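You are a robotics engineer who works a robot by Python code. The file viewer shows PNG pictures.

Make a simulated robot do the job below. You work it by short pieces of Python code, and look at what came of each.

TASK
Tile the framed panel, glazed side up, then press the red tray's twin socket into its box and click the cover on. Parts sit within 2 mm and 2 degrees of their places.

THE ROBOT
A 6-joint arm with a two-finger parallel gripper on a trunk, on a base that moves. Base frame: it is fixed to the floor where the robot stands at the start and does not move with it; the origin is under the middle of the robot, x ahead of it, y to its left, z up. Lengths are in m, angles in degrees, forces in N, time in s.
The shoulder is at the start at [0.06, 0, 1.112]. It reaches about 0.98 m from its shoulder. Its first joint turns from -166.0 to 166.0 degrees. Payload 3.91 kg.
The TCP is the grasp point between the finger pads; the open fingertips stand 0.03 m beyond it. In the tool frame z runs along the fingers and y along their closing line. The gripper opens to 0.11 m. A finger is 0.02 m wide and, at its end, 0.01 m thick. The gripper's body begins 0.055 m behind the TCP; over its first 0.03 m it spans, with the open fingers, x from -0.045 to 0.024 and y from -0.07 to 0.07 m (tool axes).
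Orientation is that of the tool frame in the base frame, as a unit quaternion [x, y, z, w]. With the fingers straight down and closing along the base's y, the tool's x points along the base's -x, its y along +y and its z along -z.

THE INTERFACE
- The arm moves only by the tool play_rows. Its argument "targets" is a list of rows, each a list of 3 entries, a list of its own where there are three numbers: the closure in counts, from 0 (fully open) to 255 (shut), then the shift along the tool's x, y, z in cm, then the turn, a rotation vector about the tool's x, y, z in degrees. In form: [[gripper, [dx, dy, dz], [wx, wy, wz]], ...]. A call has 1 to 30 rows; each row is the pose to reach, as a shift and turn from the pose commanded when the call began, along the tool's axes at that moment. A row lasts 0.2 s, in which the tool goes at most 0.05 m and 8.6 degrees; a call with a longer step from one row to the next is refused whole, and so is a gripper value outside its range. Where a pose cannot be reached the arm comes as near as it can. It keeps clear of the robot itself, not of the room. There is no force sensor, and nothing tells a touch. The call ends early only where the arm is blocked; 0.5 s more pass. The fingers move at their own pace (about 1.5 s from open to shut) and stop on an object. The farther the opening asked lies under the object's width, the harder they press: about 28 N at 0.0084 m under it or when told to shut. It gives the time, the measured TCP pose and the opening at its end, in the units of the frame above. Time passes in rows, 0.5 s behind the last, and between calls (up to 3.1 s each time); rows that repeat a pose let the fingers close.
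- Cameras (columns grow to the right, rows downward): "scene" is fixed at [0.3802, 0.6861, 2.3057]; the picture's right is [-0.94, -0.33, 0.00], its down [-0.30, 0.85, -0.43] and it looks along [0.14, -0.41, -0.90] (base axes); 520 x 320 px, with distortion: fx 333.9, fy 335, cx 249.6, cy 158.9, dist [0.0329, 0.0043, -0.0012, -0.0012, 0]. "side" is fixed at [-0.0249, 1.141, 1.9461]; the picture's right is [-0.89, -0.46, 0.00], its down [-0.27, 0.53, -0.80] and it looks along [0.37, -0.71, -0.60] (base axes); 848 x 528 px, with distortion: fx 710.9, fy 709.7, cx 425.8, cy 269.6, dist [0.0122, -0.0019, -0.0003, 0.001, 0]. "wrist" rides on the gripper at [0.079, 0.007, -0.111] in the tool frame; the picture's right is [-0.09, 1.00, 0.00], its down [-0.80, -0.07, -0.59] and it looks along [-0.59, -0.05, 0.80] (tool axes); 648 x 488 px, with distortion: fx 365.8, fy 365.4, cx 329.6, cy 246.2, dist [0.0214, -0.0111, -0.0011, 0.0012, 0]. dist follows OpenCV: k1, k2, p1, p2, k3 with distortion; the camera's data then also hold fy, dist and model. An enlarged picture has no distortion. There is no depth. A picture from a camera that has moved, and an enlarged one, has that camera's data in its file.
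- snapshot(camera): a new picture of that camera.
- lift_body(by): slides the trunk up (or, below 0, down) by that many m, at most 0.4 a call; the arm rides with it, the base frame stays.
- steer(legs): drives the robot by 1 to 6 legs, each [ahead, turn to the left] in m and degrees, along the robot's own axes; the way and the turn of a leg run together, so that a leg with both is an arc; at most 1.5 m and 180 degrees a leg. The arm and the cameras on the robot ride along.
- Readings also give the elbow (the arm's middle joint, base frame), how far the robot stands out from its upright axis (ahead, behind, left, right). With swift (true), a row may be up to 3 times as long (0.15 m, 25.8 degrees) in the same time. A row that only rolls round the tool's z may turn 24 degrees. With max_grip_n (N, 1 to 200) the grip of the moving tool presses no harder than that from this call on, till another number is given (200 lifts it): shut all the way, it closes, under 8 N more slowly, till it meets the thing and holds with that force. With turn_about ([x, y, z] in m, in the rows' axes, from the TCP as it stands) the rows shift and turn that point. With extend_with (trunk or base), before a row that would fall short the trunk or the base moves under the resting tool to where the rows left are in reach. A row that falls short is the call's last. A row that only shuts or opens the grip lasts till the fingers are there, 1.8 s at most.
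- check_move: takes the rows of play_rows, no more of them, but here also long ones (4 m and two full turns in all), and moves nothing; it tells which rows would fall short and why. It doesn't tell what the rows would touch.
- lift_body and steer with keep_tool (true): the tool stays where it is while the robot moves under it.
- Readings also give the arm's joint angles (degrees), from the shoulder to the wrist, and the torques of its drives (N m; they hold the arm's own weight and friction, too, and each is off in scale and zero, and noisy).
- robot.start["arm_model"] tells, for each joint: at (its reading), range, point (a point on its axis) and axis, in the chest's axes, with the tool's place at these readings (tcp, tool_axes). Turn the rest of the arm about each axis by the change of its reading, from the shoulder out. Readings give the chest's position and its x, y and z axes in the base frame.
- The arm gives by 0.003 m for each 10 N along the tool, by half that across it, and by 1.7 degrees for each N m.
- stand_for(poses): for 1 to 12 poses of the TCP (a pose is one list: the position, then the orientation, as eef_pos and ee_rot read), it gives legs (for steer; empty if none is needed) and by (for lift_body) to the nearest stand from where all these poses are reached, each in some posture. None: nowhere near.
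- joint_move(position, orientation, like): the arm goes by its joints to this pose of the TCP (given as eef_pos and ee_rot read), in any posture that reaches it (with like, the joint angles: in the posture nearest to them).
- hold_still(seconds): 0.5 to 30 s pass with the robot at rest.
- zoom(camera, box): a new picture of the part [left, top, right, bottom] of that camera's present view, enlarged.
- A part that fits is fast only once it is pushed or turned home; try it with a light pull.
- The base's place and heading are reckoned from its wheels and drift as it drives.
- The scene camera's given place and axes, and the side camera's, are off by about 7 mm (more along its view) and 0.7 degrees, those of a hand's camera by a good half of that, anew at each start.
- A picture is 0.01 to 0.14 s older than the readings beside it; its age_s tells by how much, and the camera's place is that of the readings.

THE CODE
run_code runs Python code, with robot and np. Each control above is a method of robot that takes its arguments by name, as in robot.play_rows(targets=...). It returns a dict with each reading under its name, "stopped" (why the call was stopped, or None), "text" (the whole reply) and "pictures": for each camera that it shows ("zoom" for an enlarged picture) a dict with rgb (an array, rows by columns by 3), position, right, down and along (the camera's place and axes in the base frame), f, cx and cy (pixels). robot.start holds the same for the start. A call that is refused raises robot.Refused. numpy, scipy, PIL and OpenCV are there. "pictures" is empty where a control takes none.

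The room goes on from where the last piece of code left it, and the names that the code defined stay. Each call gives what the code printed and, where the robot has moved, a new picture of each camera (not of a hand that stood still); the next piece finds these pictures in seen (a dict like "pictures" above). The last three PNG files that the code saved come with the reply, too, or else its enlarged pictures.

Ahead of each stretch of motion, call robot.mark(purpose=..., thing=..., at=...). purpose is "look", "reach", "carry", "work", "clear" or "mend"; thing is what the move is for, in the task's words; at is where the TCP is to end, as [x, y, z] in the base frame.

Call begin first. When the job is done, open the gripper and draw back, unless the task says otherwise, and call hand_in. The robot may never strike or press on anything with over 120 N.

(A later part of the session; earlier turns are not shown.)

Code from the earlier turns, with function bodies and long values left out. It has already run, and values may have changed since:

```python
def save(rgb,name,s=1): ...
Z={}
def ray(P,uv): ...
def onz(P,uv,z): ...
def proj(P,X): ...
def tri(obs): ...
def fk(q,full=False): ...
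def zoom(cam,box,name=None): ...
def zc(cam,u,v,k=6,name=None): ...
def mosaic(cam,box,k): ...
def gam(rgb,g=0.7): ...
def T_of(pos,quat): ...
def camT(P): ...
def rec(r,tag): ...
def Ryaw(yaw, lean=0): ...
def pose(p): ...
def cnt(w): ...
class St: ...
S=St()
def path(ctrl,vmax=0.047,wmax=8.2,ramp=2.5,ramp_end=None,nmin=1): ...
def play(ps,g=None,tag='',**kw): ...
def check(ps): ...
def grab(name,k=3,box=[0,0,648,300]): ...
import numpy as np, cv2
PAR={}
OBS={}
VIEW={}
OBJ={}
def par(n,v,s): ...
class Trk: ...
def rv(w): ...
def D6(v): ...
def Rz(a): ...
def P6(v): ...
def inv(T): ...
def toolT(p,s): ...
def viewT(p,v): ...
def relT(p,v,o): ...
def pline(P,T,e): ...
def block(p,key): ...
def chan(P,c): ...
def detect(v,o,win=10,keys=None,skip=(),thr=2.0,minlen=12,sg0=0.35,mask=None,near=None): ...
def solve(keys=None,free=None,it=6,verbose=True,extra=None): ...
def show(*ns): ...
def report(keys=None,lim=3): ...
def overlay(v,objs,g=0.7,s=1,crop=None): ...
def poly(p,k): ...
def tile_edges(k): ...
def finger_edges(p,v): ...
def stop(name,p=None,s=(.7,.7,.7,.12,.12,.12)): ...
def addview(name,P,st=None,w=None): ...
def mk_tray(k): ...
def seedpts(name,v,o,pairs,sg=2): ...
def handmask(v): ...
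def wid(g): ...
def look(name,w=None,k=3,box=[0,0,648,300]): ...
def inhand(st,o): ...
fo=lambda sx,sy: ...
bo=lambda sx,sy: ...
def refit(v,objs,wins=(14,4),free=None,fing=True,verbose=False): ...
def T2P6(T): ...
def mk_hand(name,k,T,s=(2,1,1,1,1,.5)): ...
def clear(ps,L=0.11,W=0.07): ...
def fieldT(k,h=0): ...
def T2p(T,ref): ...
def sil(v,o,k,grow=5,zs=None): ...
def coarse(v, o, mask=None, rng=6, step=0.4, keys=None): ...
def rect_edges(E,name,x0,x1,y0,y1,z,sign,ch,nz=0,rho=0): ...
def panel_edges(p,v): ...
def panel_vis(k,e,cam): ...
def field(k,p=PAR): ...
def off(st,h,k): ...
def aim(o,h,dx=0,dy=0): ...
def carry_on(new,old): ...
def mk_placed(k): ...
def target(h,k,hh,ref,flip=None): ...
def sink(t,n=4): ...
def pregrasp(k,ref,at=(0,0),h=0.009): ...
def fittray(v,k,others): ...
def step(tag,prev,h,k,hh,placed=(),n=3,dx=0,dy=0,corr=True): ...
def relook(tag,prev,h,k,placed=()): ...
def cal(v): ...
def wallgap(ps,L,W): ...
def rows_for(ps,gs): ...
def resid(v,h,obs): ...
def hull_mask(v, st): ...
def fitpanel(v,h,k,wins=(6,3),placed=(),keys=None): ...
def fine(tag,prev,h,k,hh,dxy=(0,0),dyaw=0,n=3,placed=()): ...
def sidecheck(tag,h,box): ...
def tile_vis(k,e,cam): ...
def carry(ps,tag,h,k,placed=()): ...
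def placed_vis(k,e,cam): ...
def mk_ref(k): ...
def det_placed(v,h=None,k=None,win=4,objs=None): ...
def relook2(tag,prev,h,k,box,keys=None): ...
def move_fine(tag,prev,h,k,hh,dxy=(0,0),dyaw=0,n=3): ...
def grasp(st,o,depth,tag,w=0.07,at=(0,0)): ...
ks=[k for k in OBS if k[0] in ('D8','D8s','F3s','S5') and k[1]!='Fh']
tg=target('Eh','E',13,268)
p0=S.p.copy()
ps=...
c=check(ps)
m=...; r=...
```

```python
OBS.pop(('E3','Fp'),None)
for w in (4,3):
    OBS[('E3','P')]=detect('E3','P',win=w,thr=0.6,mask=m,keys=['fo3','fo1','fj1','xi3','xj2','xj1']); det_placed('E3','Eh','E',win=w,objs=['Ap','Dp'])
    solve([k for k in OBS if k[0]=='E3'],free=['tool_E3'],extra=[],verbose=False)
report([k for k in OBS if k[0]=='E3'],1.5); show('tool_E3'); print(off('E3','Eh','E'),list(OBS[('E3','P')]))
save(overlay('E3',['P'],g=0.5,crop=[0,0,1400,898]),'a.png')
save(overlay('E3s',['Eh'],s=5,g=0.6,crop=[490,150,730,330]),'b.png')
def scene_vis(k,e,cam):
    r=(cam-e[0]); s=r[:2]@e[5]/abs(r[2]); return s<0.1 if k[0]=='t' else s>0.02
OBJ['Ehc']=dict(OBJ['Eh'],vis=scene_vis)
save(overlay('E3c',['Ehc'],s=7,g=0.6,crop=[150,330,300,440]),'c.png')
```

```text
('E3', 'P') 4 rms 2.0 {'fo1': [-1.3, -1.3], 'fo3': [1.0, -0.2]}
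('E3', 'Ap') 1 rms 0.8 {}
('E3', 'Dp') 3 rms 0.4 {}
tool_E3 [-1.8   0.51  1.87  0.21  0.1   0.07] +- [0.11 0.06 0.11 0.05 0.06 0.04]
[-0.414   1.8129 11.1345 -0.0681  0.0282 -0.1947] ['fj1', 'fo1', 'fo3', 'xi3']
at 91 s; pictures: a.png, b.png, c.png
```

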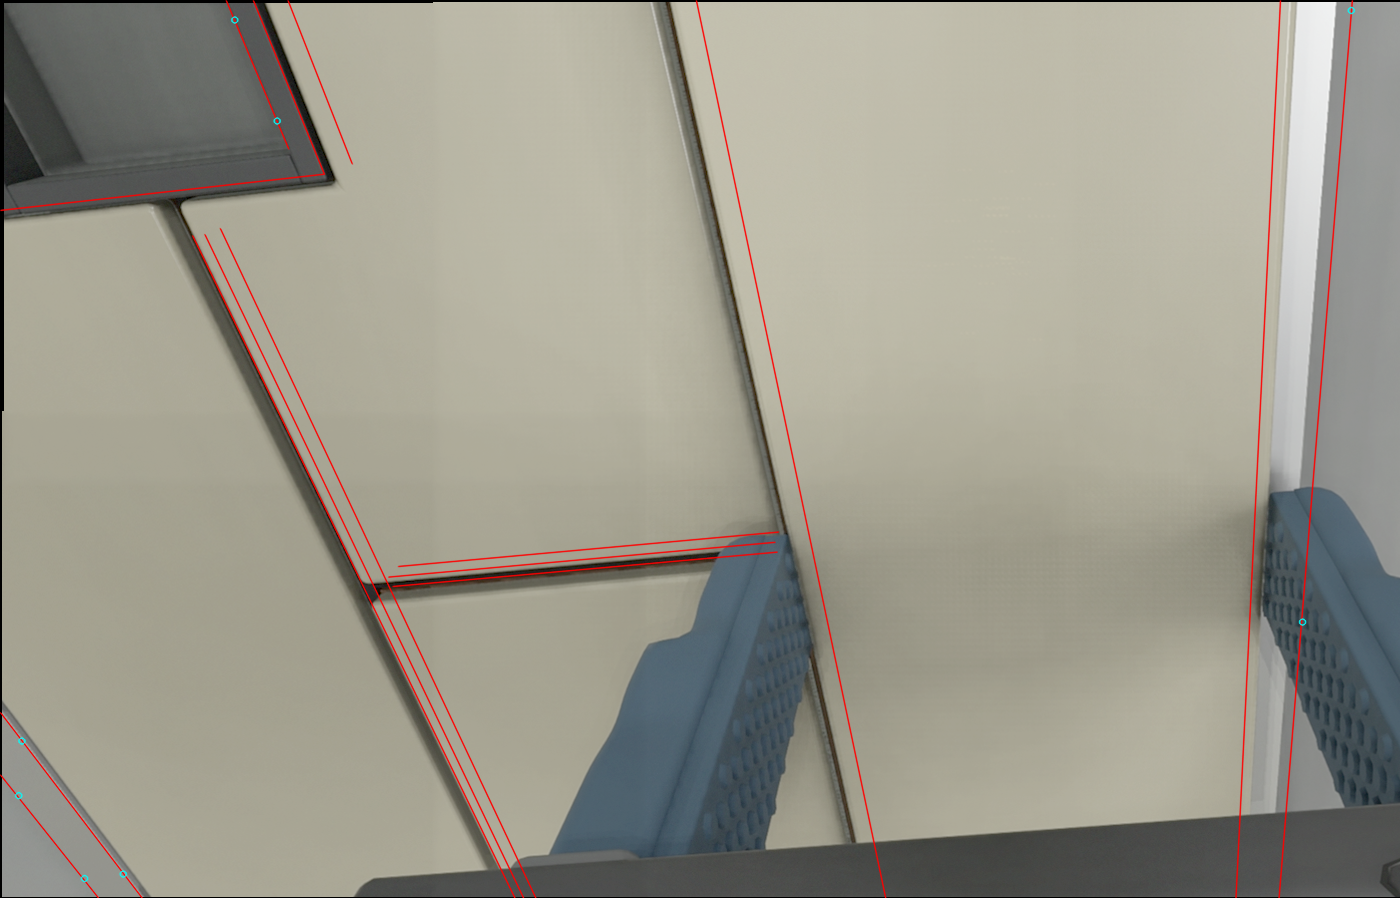

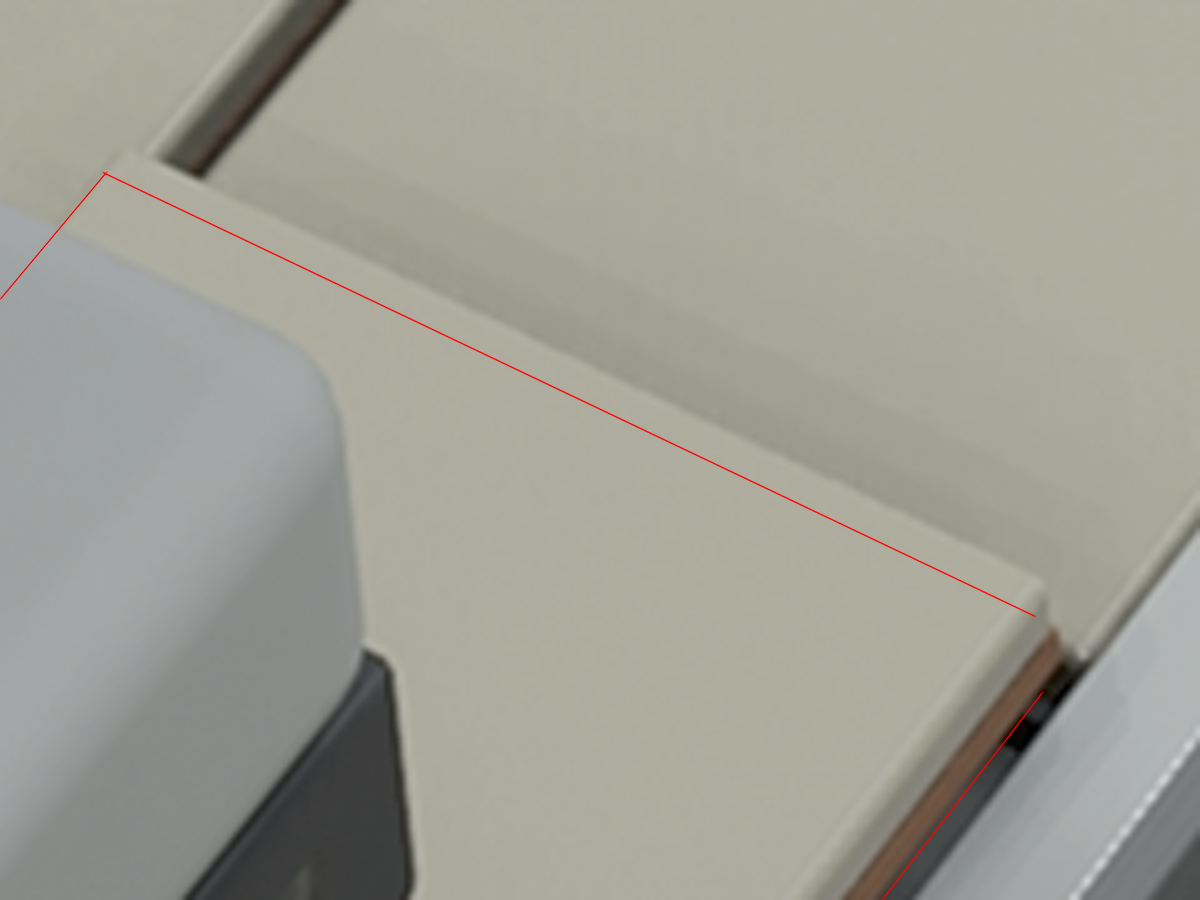

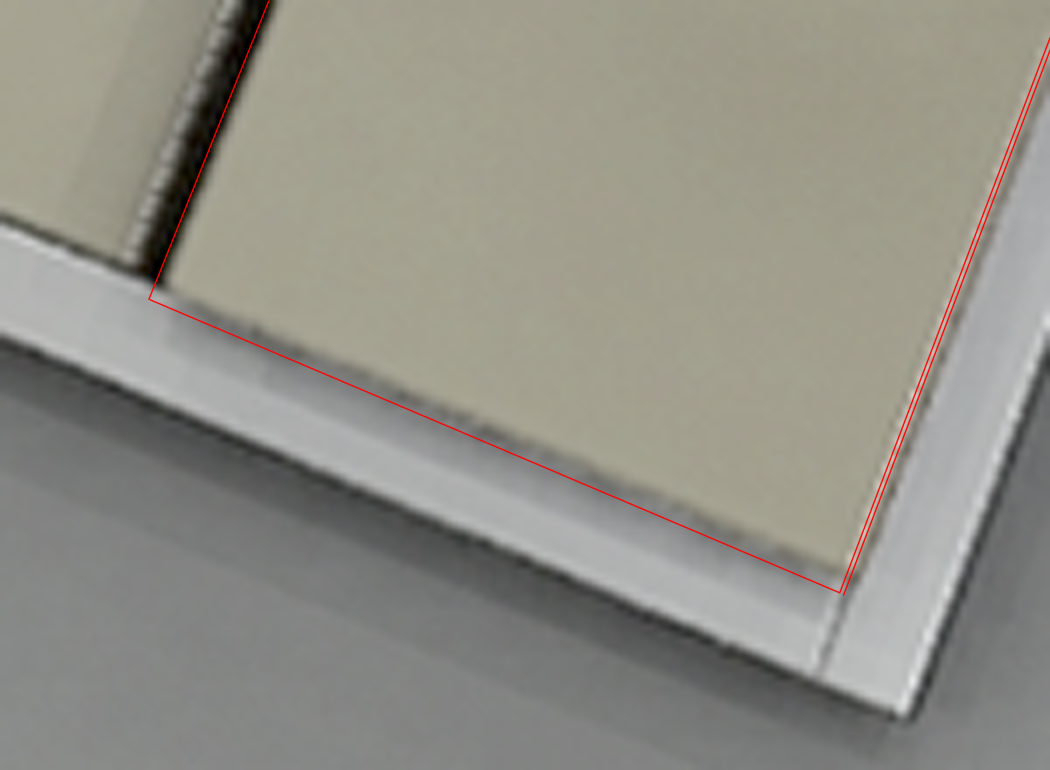

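```python
PAR['tool_E3'][:]=0
for k in [k for k in OBS if k[0]=='E3']: OBS.pop(k)
for w in (12,4,3):
    OBS[('E3','P')]=detect('E3','P',win=w,thr=0.6,mask=m,keys=['fo3','fj1'] if w>5 else ['fo3','fj1','fo1','xi3','xj2','xj1']); det_placed('E3','Eh','E',win=min(w,8),objs=['Ap','Dp'])
    solve([k for k in OBS if k[0]=='E3'],free=['tool_E3'],extra=[],verbose=False)
report([k for k in OBS if k[0]=='E3'],1.5); show('tool_E3'); print(off('E3','Eh','E'),list(OBS[('E3','P')]))
def edgesE(p,v):
    E=tile_edges('E')(p,v)
    if VIEW[v]['cam']=='scene': E['t2']=E['t2'][:4]+(('RB',-1),)+E['t2'][5:]
    return E
OBJ['Eh']['edges']=edgesE; OBJ['Eh']['vis']=lambda k,e,cam:(k=='t2' or k=='t1') if cam[2]>1300 else tile_vis(k,e,cam)
ob=detect('E3s','Eh',win=4,thr=0.8); print('side',resid('E3s','Eh',ob)); obc=detect('E3c','Eh',win=3,keys=['t2']); print('scene',resid('E3c','Eh',obc))
OBS[('E3s','Eh')]=ob; OBS[('E3c','Eh')]=obc; OBS[('E3','Eh')]=detect('E3','Eh',win=3,keys=['t1'])
ks=[k for k in OBS if k[0] in ('E3','E3s','E3c') or k==('E2','Eh')]
solve(ks,free=['tool_E3','hEh'],extra=[]); report(ks,1.5); show('tool_E3','hEh'); print(off('E3','Eh','E'))
save(overlay('E3',['P'],g=0.5,crop=[0,0,1400,898]),'a.png')
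save(overlay('E3s',['Eh'],s=5,g=0.6,crop=[490,150,730,330]),'b.png')
save(overlay('E3c',['Eh'],s=7,g=0.6,crop=[150,330,300,440]),'c.png')
```

```text
('E3', 'P') 1 rms 0.9 {}
('E3', 'Ap') 1 rms 1.1 {}
('E3', 'Dp') 2 rms 0.7 {}
tool_E3 [ 0.05  3.12 -1.59  0.32 -0.    0.02] +- [0.22 0.18 0.44 0.08 0.09 0.06]
[-2.9687  0.023  14.5888 -0.0224  0.1295 -0.3077] ['fj1']
side {'t1': [2.6, 1.5], 'b3': [-3.1, -3.6]}
scene {'t2': [0.9, 0.9]}
chi2/n 1.59 n 20 params 12
('E2', 'Eh') 2 rms 0.5 {}
('E3', 'P') 1 rms 2.4 {'fj1': [-1.2, -0.6]}
('E3', 'Ap') 1 rms 3.7 {'t1': [1.0, 1.7]}
('E3', 'Dp') 2 rms 1.2 {'t5': [0.0, 0.9]}
('E3s', 'Eh') 2 rms 4.1 {'t1': [1.3, -0.3], 'b3': [-1.2, -2.5]}
('E3c', 'Eh') 1 rms 0.1 {}
('E3', 'Eh') 1 rms 0.3 {}
tool_E3 [ 0.01  2.65 -1.61  0.15 -0.13  0.05] +- [0.22 0.2  0.44 0.08 0.09 0.06]
hEh [ 0.01  0.44 -0.1   0.1   0.11  0.39] +- [0.04 0.27 0.1  0.08 0.14 0.03]
[-2.5497  0.5638 14.7253 -0.0559  0.295  -0.0326]
at 91 s; pictures: a.png, b.png, c.png
```

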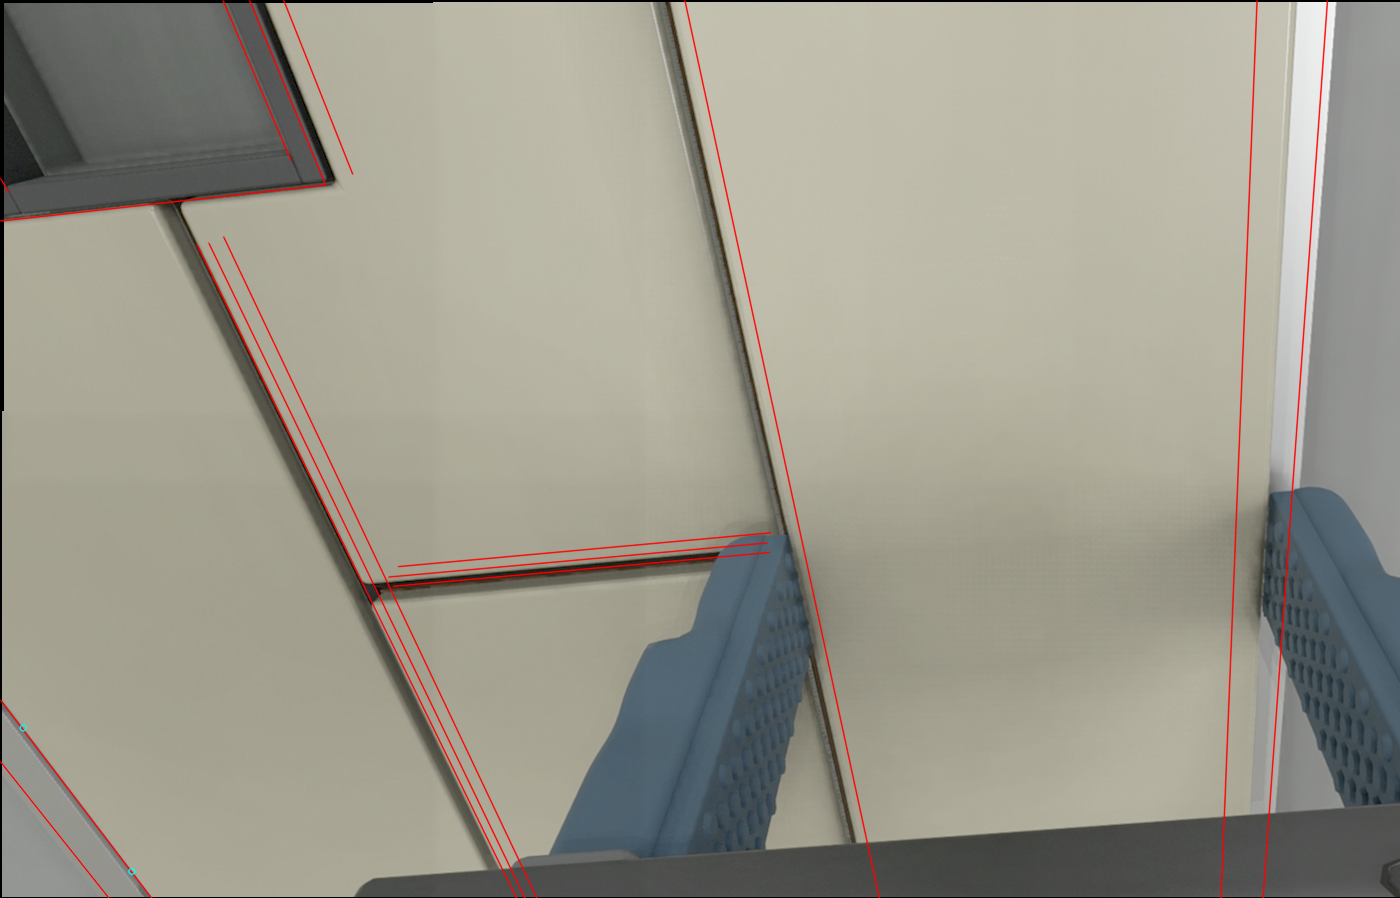

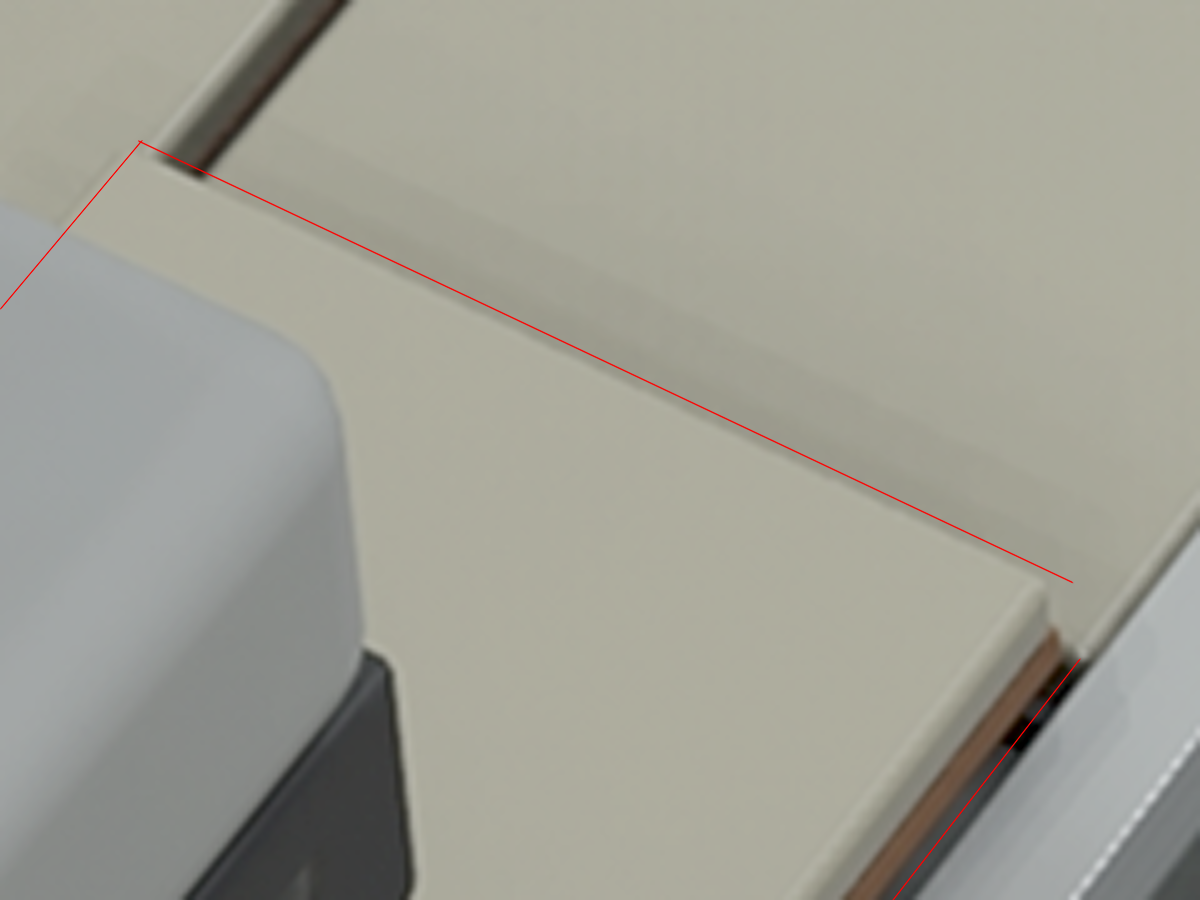

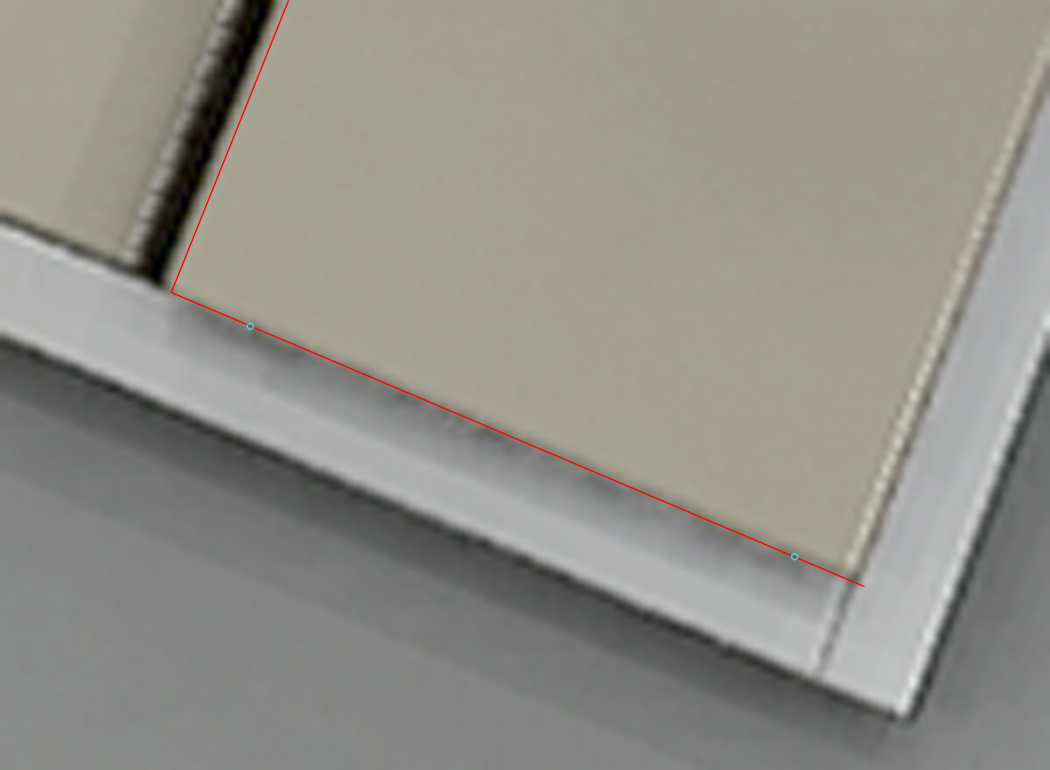

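```python
PAR['tool_E3'][:]=[-0.5,1.3,0.3,0.1,0,0.05]; PAR['hEh'][:]=[0,0,-0.2,0.06,0,0.39]
for k in [k for k in OBS if k[0] in ('E3','E3s','E3c')]: OBS.pop(k)
def fitE(tag,prev=None,w0=8):
    m=VIEW[tag]['mask']|sil(tag,'Eh','E',grow=3); m2=m.copy(); m2[440:]=True
    for w in (w0,4,2.5):
        o={}; o.update(detect(tag,'P',win=w,thr=3,mask=m2,keys=['fo3']))
        if w<5: o.update(detect(tag,'P',win=min(w,3),thr=0.6,mask=m,keys=['fj1','xi3','xj1']))
        OBS[(tag,'P')]=o; det_placed(tag,'Eh','E',win=w,objs=['Ap','Dp'])
        solve([k for k in OBS if k[0]==tag],free=['tool_'+tag],extra=[],verbose=False)
    report([k for k in OBS if k[0]==tag],1.5); show('tool_'+tag); print(off(tag,'Eh','E'),list(OBS[(tag,'P')]))
fitE('E3')
ob=detect('E3s','Eh',win=3,thr=0.6); print('side',resid('E3s','Eh',ob)); obc=detect('E3c','Eh',win=2.5,keys=['t2','t1']); print('scene',resid('E3c','Eh',obc))
OBS[('E3s','Eh')]=ob; OBS[('E3c','Eh')]=obc; OBS[('E3','Eh')]=detect('E3','Eh',win=3,keys=['t1'])
ks=[k for k in OBS if k[0] in ('E3','E3s','E3c') or k==('E2','Eh')]
solve(ks,free=['tool_E3','hEh'],extra=[]); report(ks,1.5); show('tool_E3','hEh'); print(off('E3','Eh','E'))
save(overlay('E3',['P'],g=0.5,crop=[0,0,1400,898]),'a.png')
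save(overlay('E3s',['Eh'],s=5,g=0.6,crop=[490,150,730,330]),'b.png')
save(overlay('E3c',['Eh'],s=7,g=0.6,crop=[150,330,300,440]),'c.png')
```

```text
('E3', 'P') 3 rms 0.4 {}
('E3', 'Ap') 1 rms 0.6 {}
('E3', 'Dp') 3 rms 0.6 {}
tool_E3 [-0.68  1.4  -0.82 -0.28  0.11 -0.05] +- [0.13 0.07 0.11 0.05 0.07 0.04]
[-1.5242  0.7009 13.8344  0.0478  0.0207  0.3004] ['fo3', 'fj1', 'xi3']
side {'t0': [-1.3, -1.2], 't1': [0.2, -0.5], 'b3': [0.3, 0.4]}
scene {'t1': [0.1, 0.4], 't2': [-0.3, -0.2]}
chi2/n 0.42 n 30 params 12
('E2', 'Eh') 2 rms 0.3 {}
('E3', 'P') 3 rms 0.6 {}
('E3', 'Ap') 1 rms 0.8 {}
('E3', 'Dp') 3 rms 0.6 {}
('E3s', 'Eh') 3 rms 0.7 {}
('E3c', 'Eh') 2 rms 1.2 {'t2': [-0.7, -0.6]}
('E3', 'Eh') 1 rms 0.3 {}
tool_E3 [-0.7   1.42 -0.76 -0.26  0.12 -0.05] +- [0.12 0.05 0.09 0.04 0.07 0.04]
hEh [-0.02  0.22 -0.23  0.1  -0.06  0.4 ] +- [0.03 0.15 0.09 0.08 0.13 0.03]
[-1.5494  0.9345 13.7454  0.0525  0.0495  0.2122]
at 91 s; pictures: a.png, b.png, c.png
```

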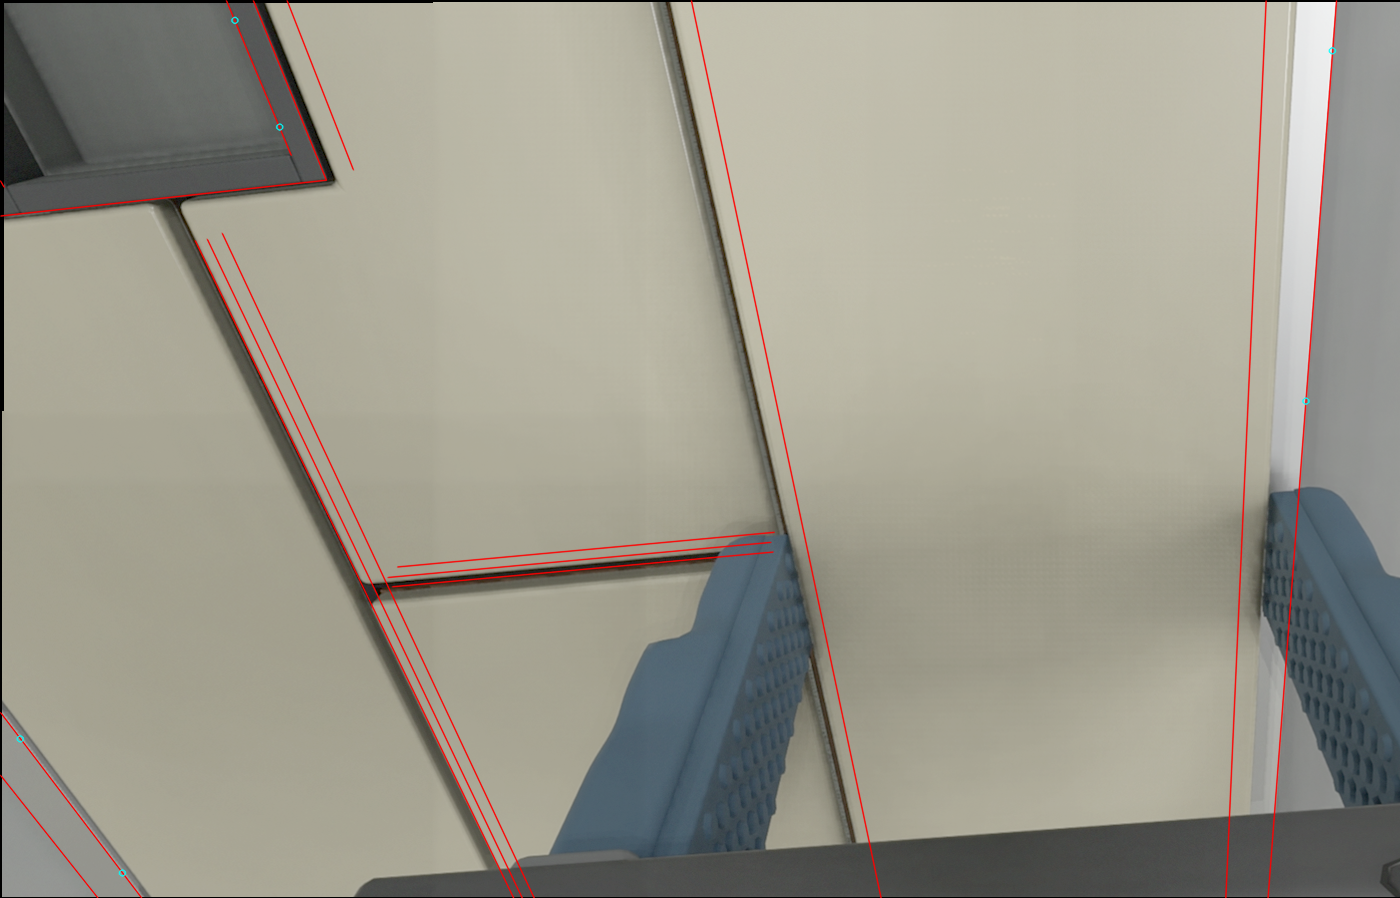

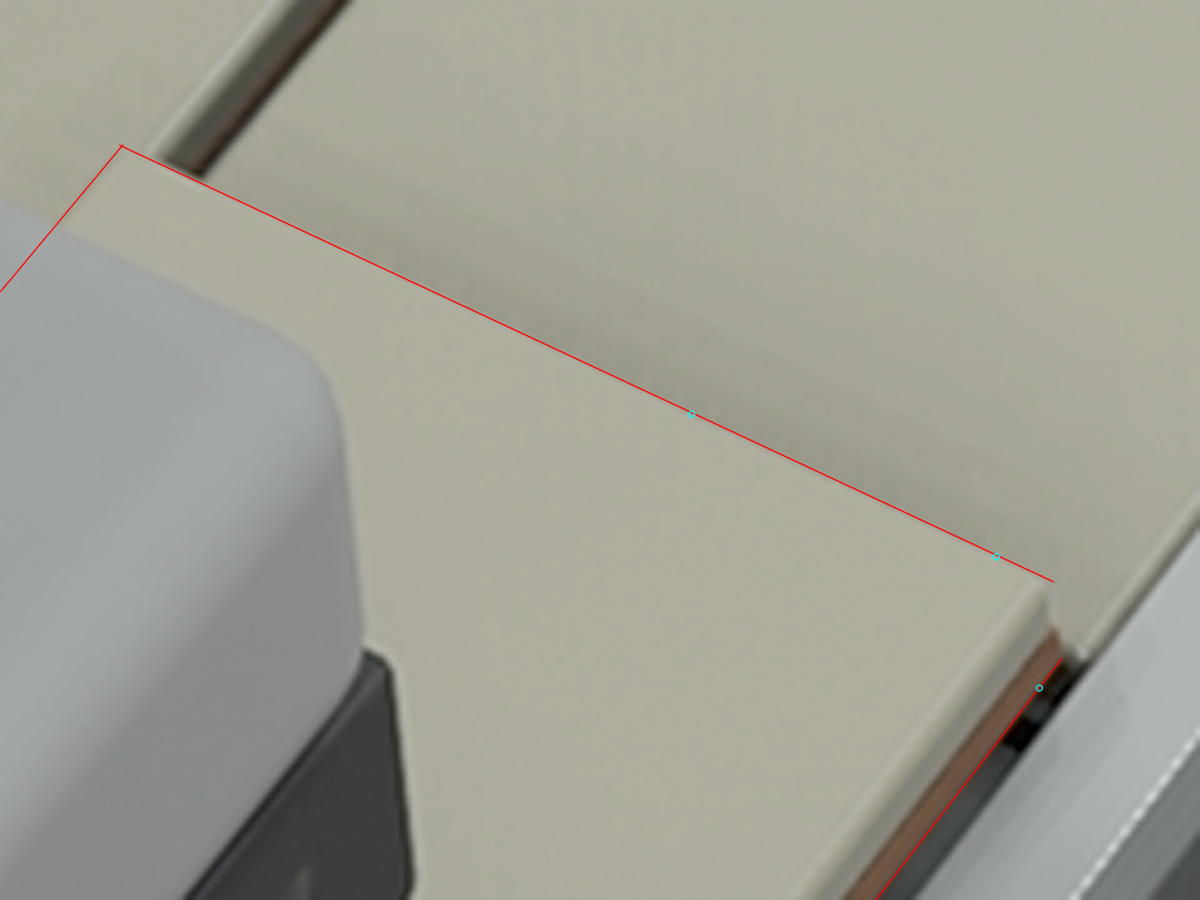

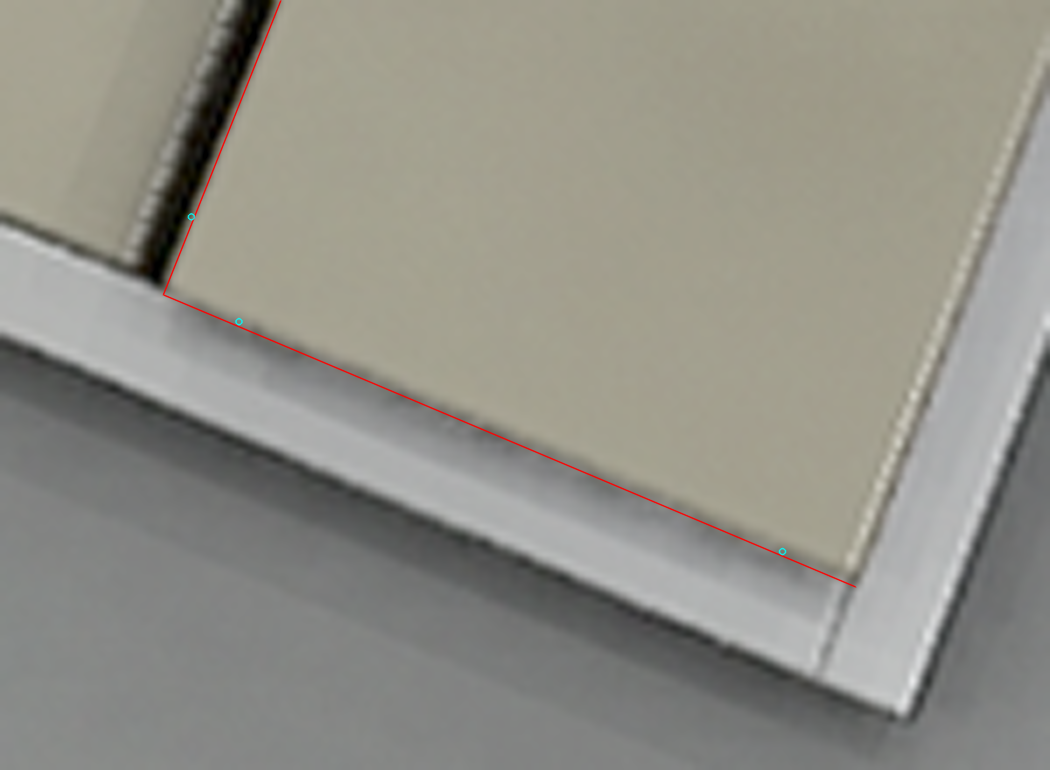

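```python
def measE(tag,prev):
    look(tag,w=S.r['grip_width']); carry_on(tag,prev); fitE(tag,w0=12)
    Z['tmp']=mosaic('side',[250,415,400,528],6); addview(tag+'s',Z['tmp'],tag); hull_mask(tag+'s',tag)
    addview(tag+'c',mosaic('scene',[190,235,265,312],6),tag); hull_mask(tag+'c',tag)
    print('side',resid(tag+'s','Eh',detect(tag+'s','Eh',win=3,thr=0.6)),'scene',resid(tag+'c','Eh',detect(tag+'c','Eh',win=2.5,keys=['t2','t1'])),'hand',resid(tag,'Eh',detect(tag,'Eh',win=3)))
    save(overlay(tag,['P'],g=0.5,crop=[0,0,1400,898]),'a.png'); save(overlay(tag+'s',['Eh'],s=4,g=0.6,crop=[490,160,730,340]),'b.png'); save(overlay(tag+'c',['Eh'],s=6,g=0.6,crop=[150,330,300,440]),'c.png')
move_fine('E4','E3','Eh','E',9.0,dxy=(0.55,-0.45),n=4)
measE('E4','E3')
```

```text
E4 rows 4 t 92.4 stopped None cmd [  0.4956   0.5488   0.907  267.6144   0.    ] err mm [-2.6  0.5  0.8] rot(tool) [ 0.    0.16 -0.03] w 0.0694 q [-60.3, 51.0, 0.0, 81.5, 0.1, 47.6, -27.4] chest [0.12, 0.0003, 1.113]
torques [1.06, -29.08, -1.12, -7.63, 0.25, -0.36, 0.09] [0.54, -29.74, -0.84, -7.24, 0.22, -0.22, 0.08]
('E4', 'P') 3 rms 0.5 {}
('E4', 'Ap') 1 rms 0.4 {}
('E4', 'Dp') 3 rms 0.6 {}
tool_E4 [-0.63  1.13 -0.89 -0.28  0.14 -0.08] +- [0.13 0.06 0.11 0.05 0.07 0.04]
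[-0.723   0.3998  9.1202  0.0768  0.0267  0.2295] ['fo3', 'fj1', 'xi3']
side {'t0': [0.0, 0.1], 't1': [0.2, -0.6], 'b3': [0.2, 0.5]} scene {'t1': [0.0, 0.4], 't2': [-0.7, -0.6]} hand {'t1': [0.3, 0.1], 't3': [-0.8, -2.7]}
at 92 s; pictures: scene, wrist, side, a.png, b.png, c.png
```

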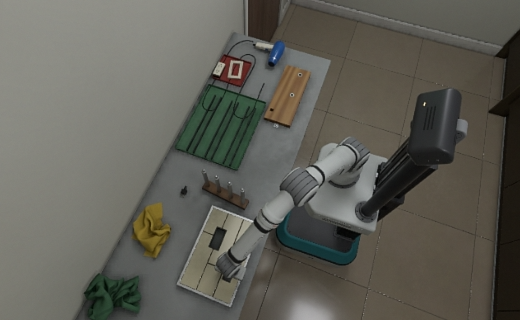

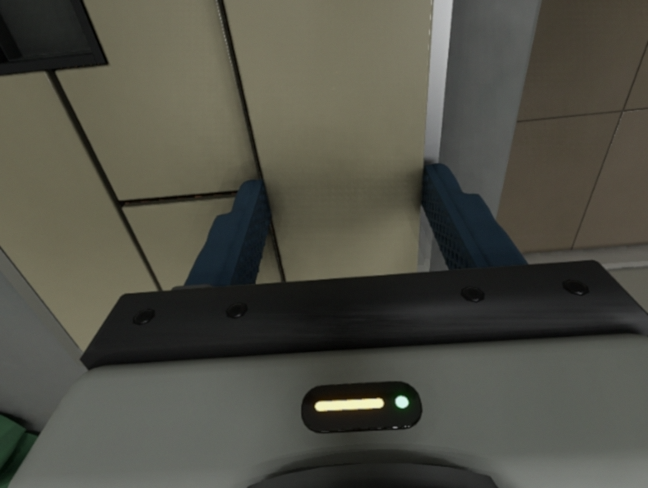

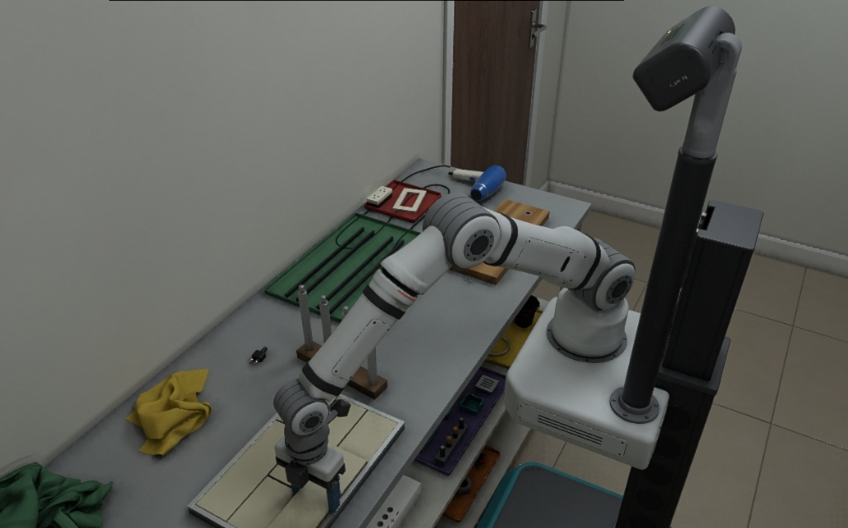

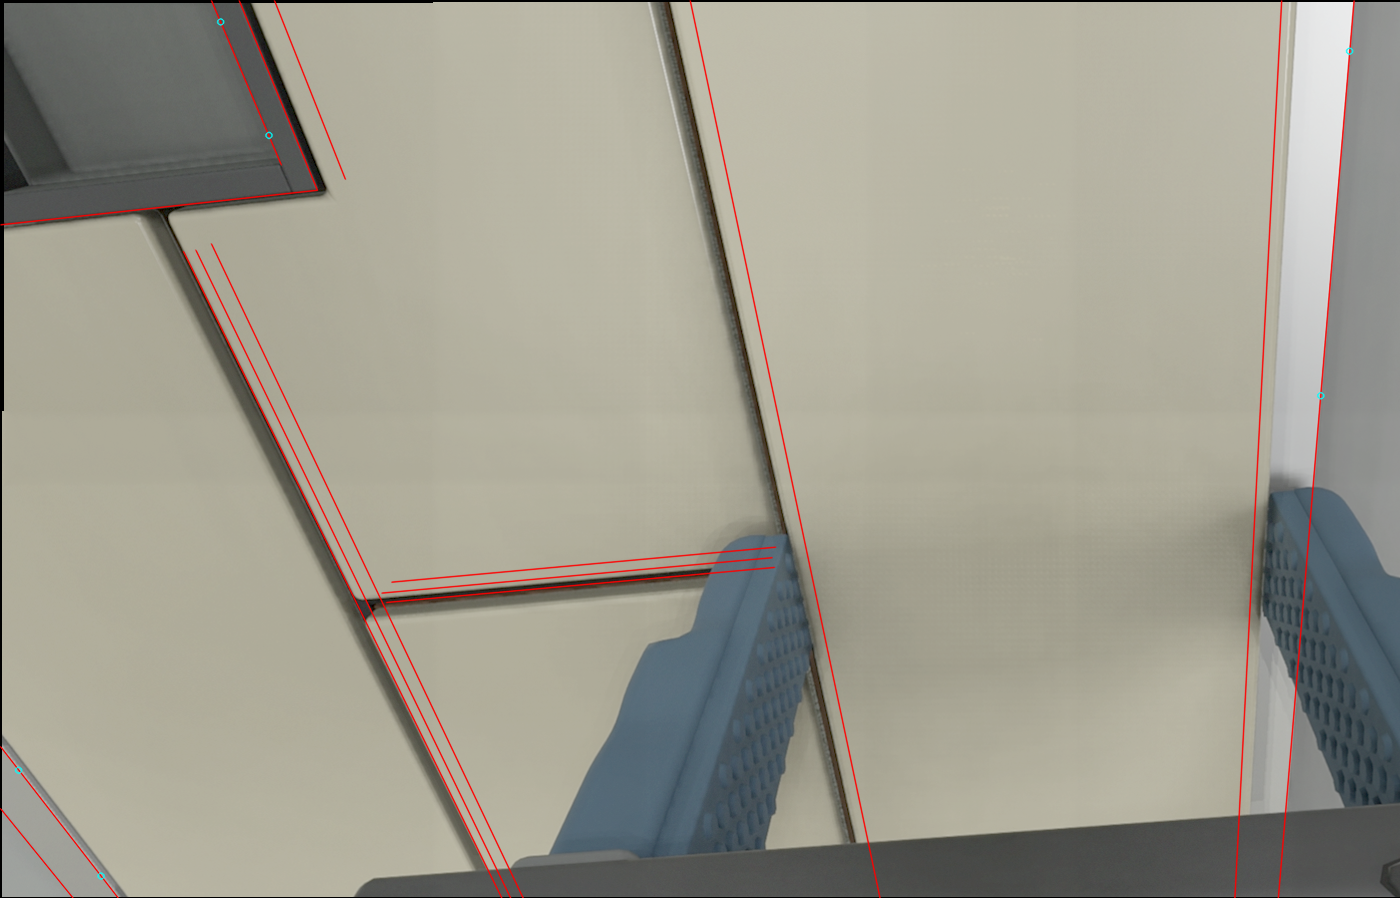

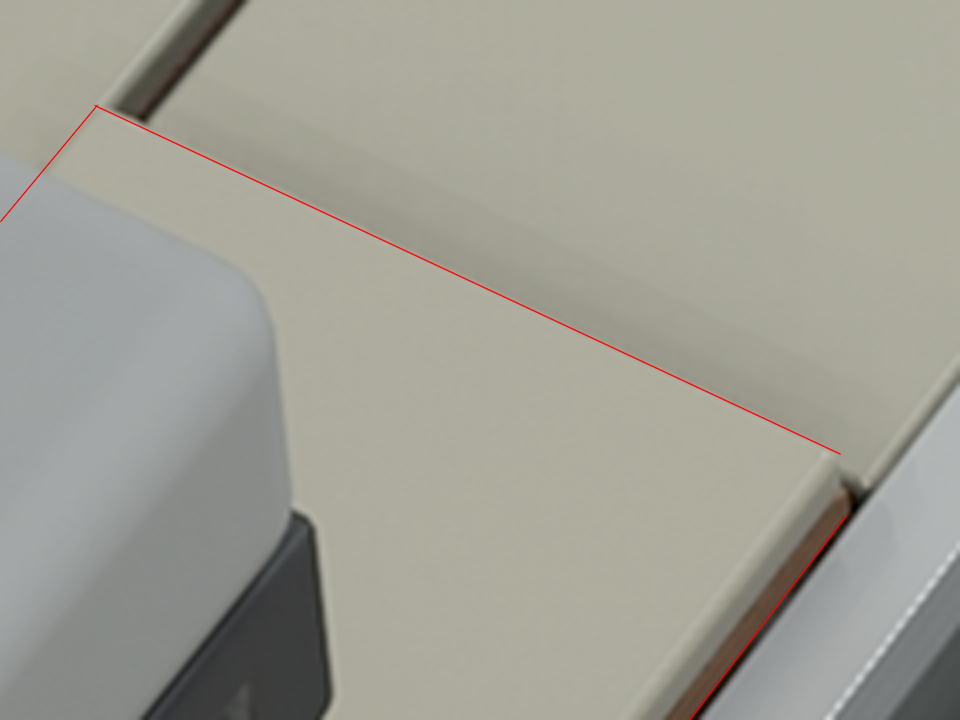

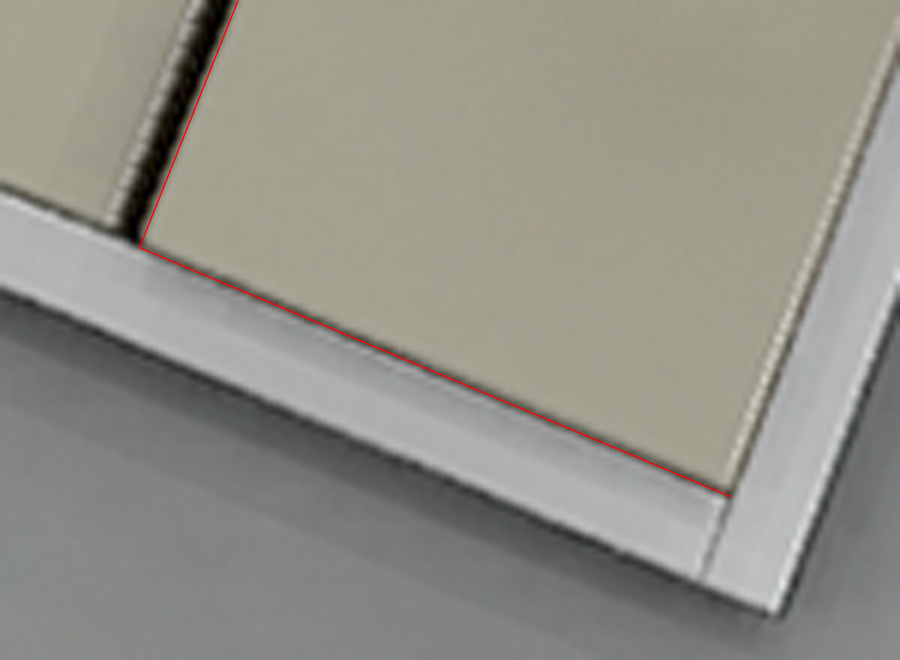

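```python
o=off('E4','Eh','E'); t=aim(np.array([-0.6,0.35,o[2],0]),4.7); z0=S.p[2]
r=play([np.r_[t[:2],z0+(t[2]-z0)*f,t[3:]] for f in (0.05,0.3,0.72,1)],tag='E5'); print(r['joint torques'])
measE('E5','E4')
```

```text
E5 rows 4 t 93.5 stopped None cmd [  0.4962   0.5485   0.9026 267.6144   0.    ] err mm [-2.9  1.5 -0.1] rot(tool) [ 0.    0.16 -0.03] w 0.0694 q [-60.2, 51.4, 0.0, 81.5, 0.1, 47.2, -27.5] chest [0.12, 0.0004, 1.113]
[0.59, -30.28, -1.27, -7.99, 0.27, -0.27, 0.0]
('E5', 'P') 3 rms 0.5 {}
('E5', 'Ap') 1 rms 0.4 {}
('E5', 'Dp') 3 rms 0.6 {}
tool_E5 [-0.52  0.75 -0.29 -0.29  0.13 -0.07] +- [0.12 0.06 0.1  0.05 0.07 0.04]
[ 0.2567 -0.0552  4.1015  0.0746  0.0362  0.2426] ['fo3', 'fj1', 'xi3']
side {'t0': [0.7, 0.9], 't1': [0.5, 0.5], 'b3': [-2.5, -2.4]} scene {'t1': [-0.2, 0.2], 't2': [-0.6, -0.6]} hand {'t1': [0.3, 0.2], 't3': [-0.3, 0.6]}
at 94 s; pictures: scene, wrist, side, a.png, b.png, c.png
```

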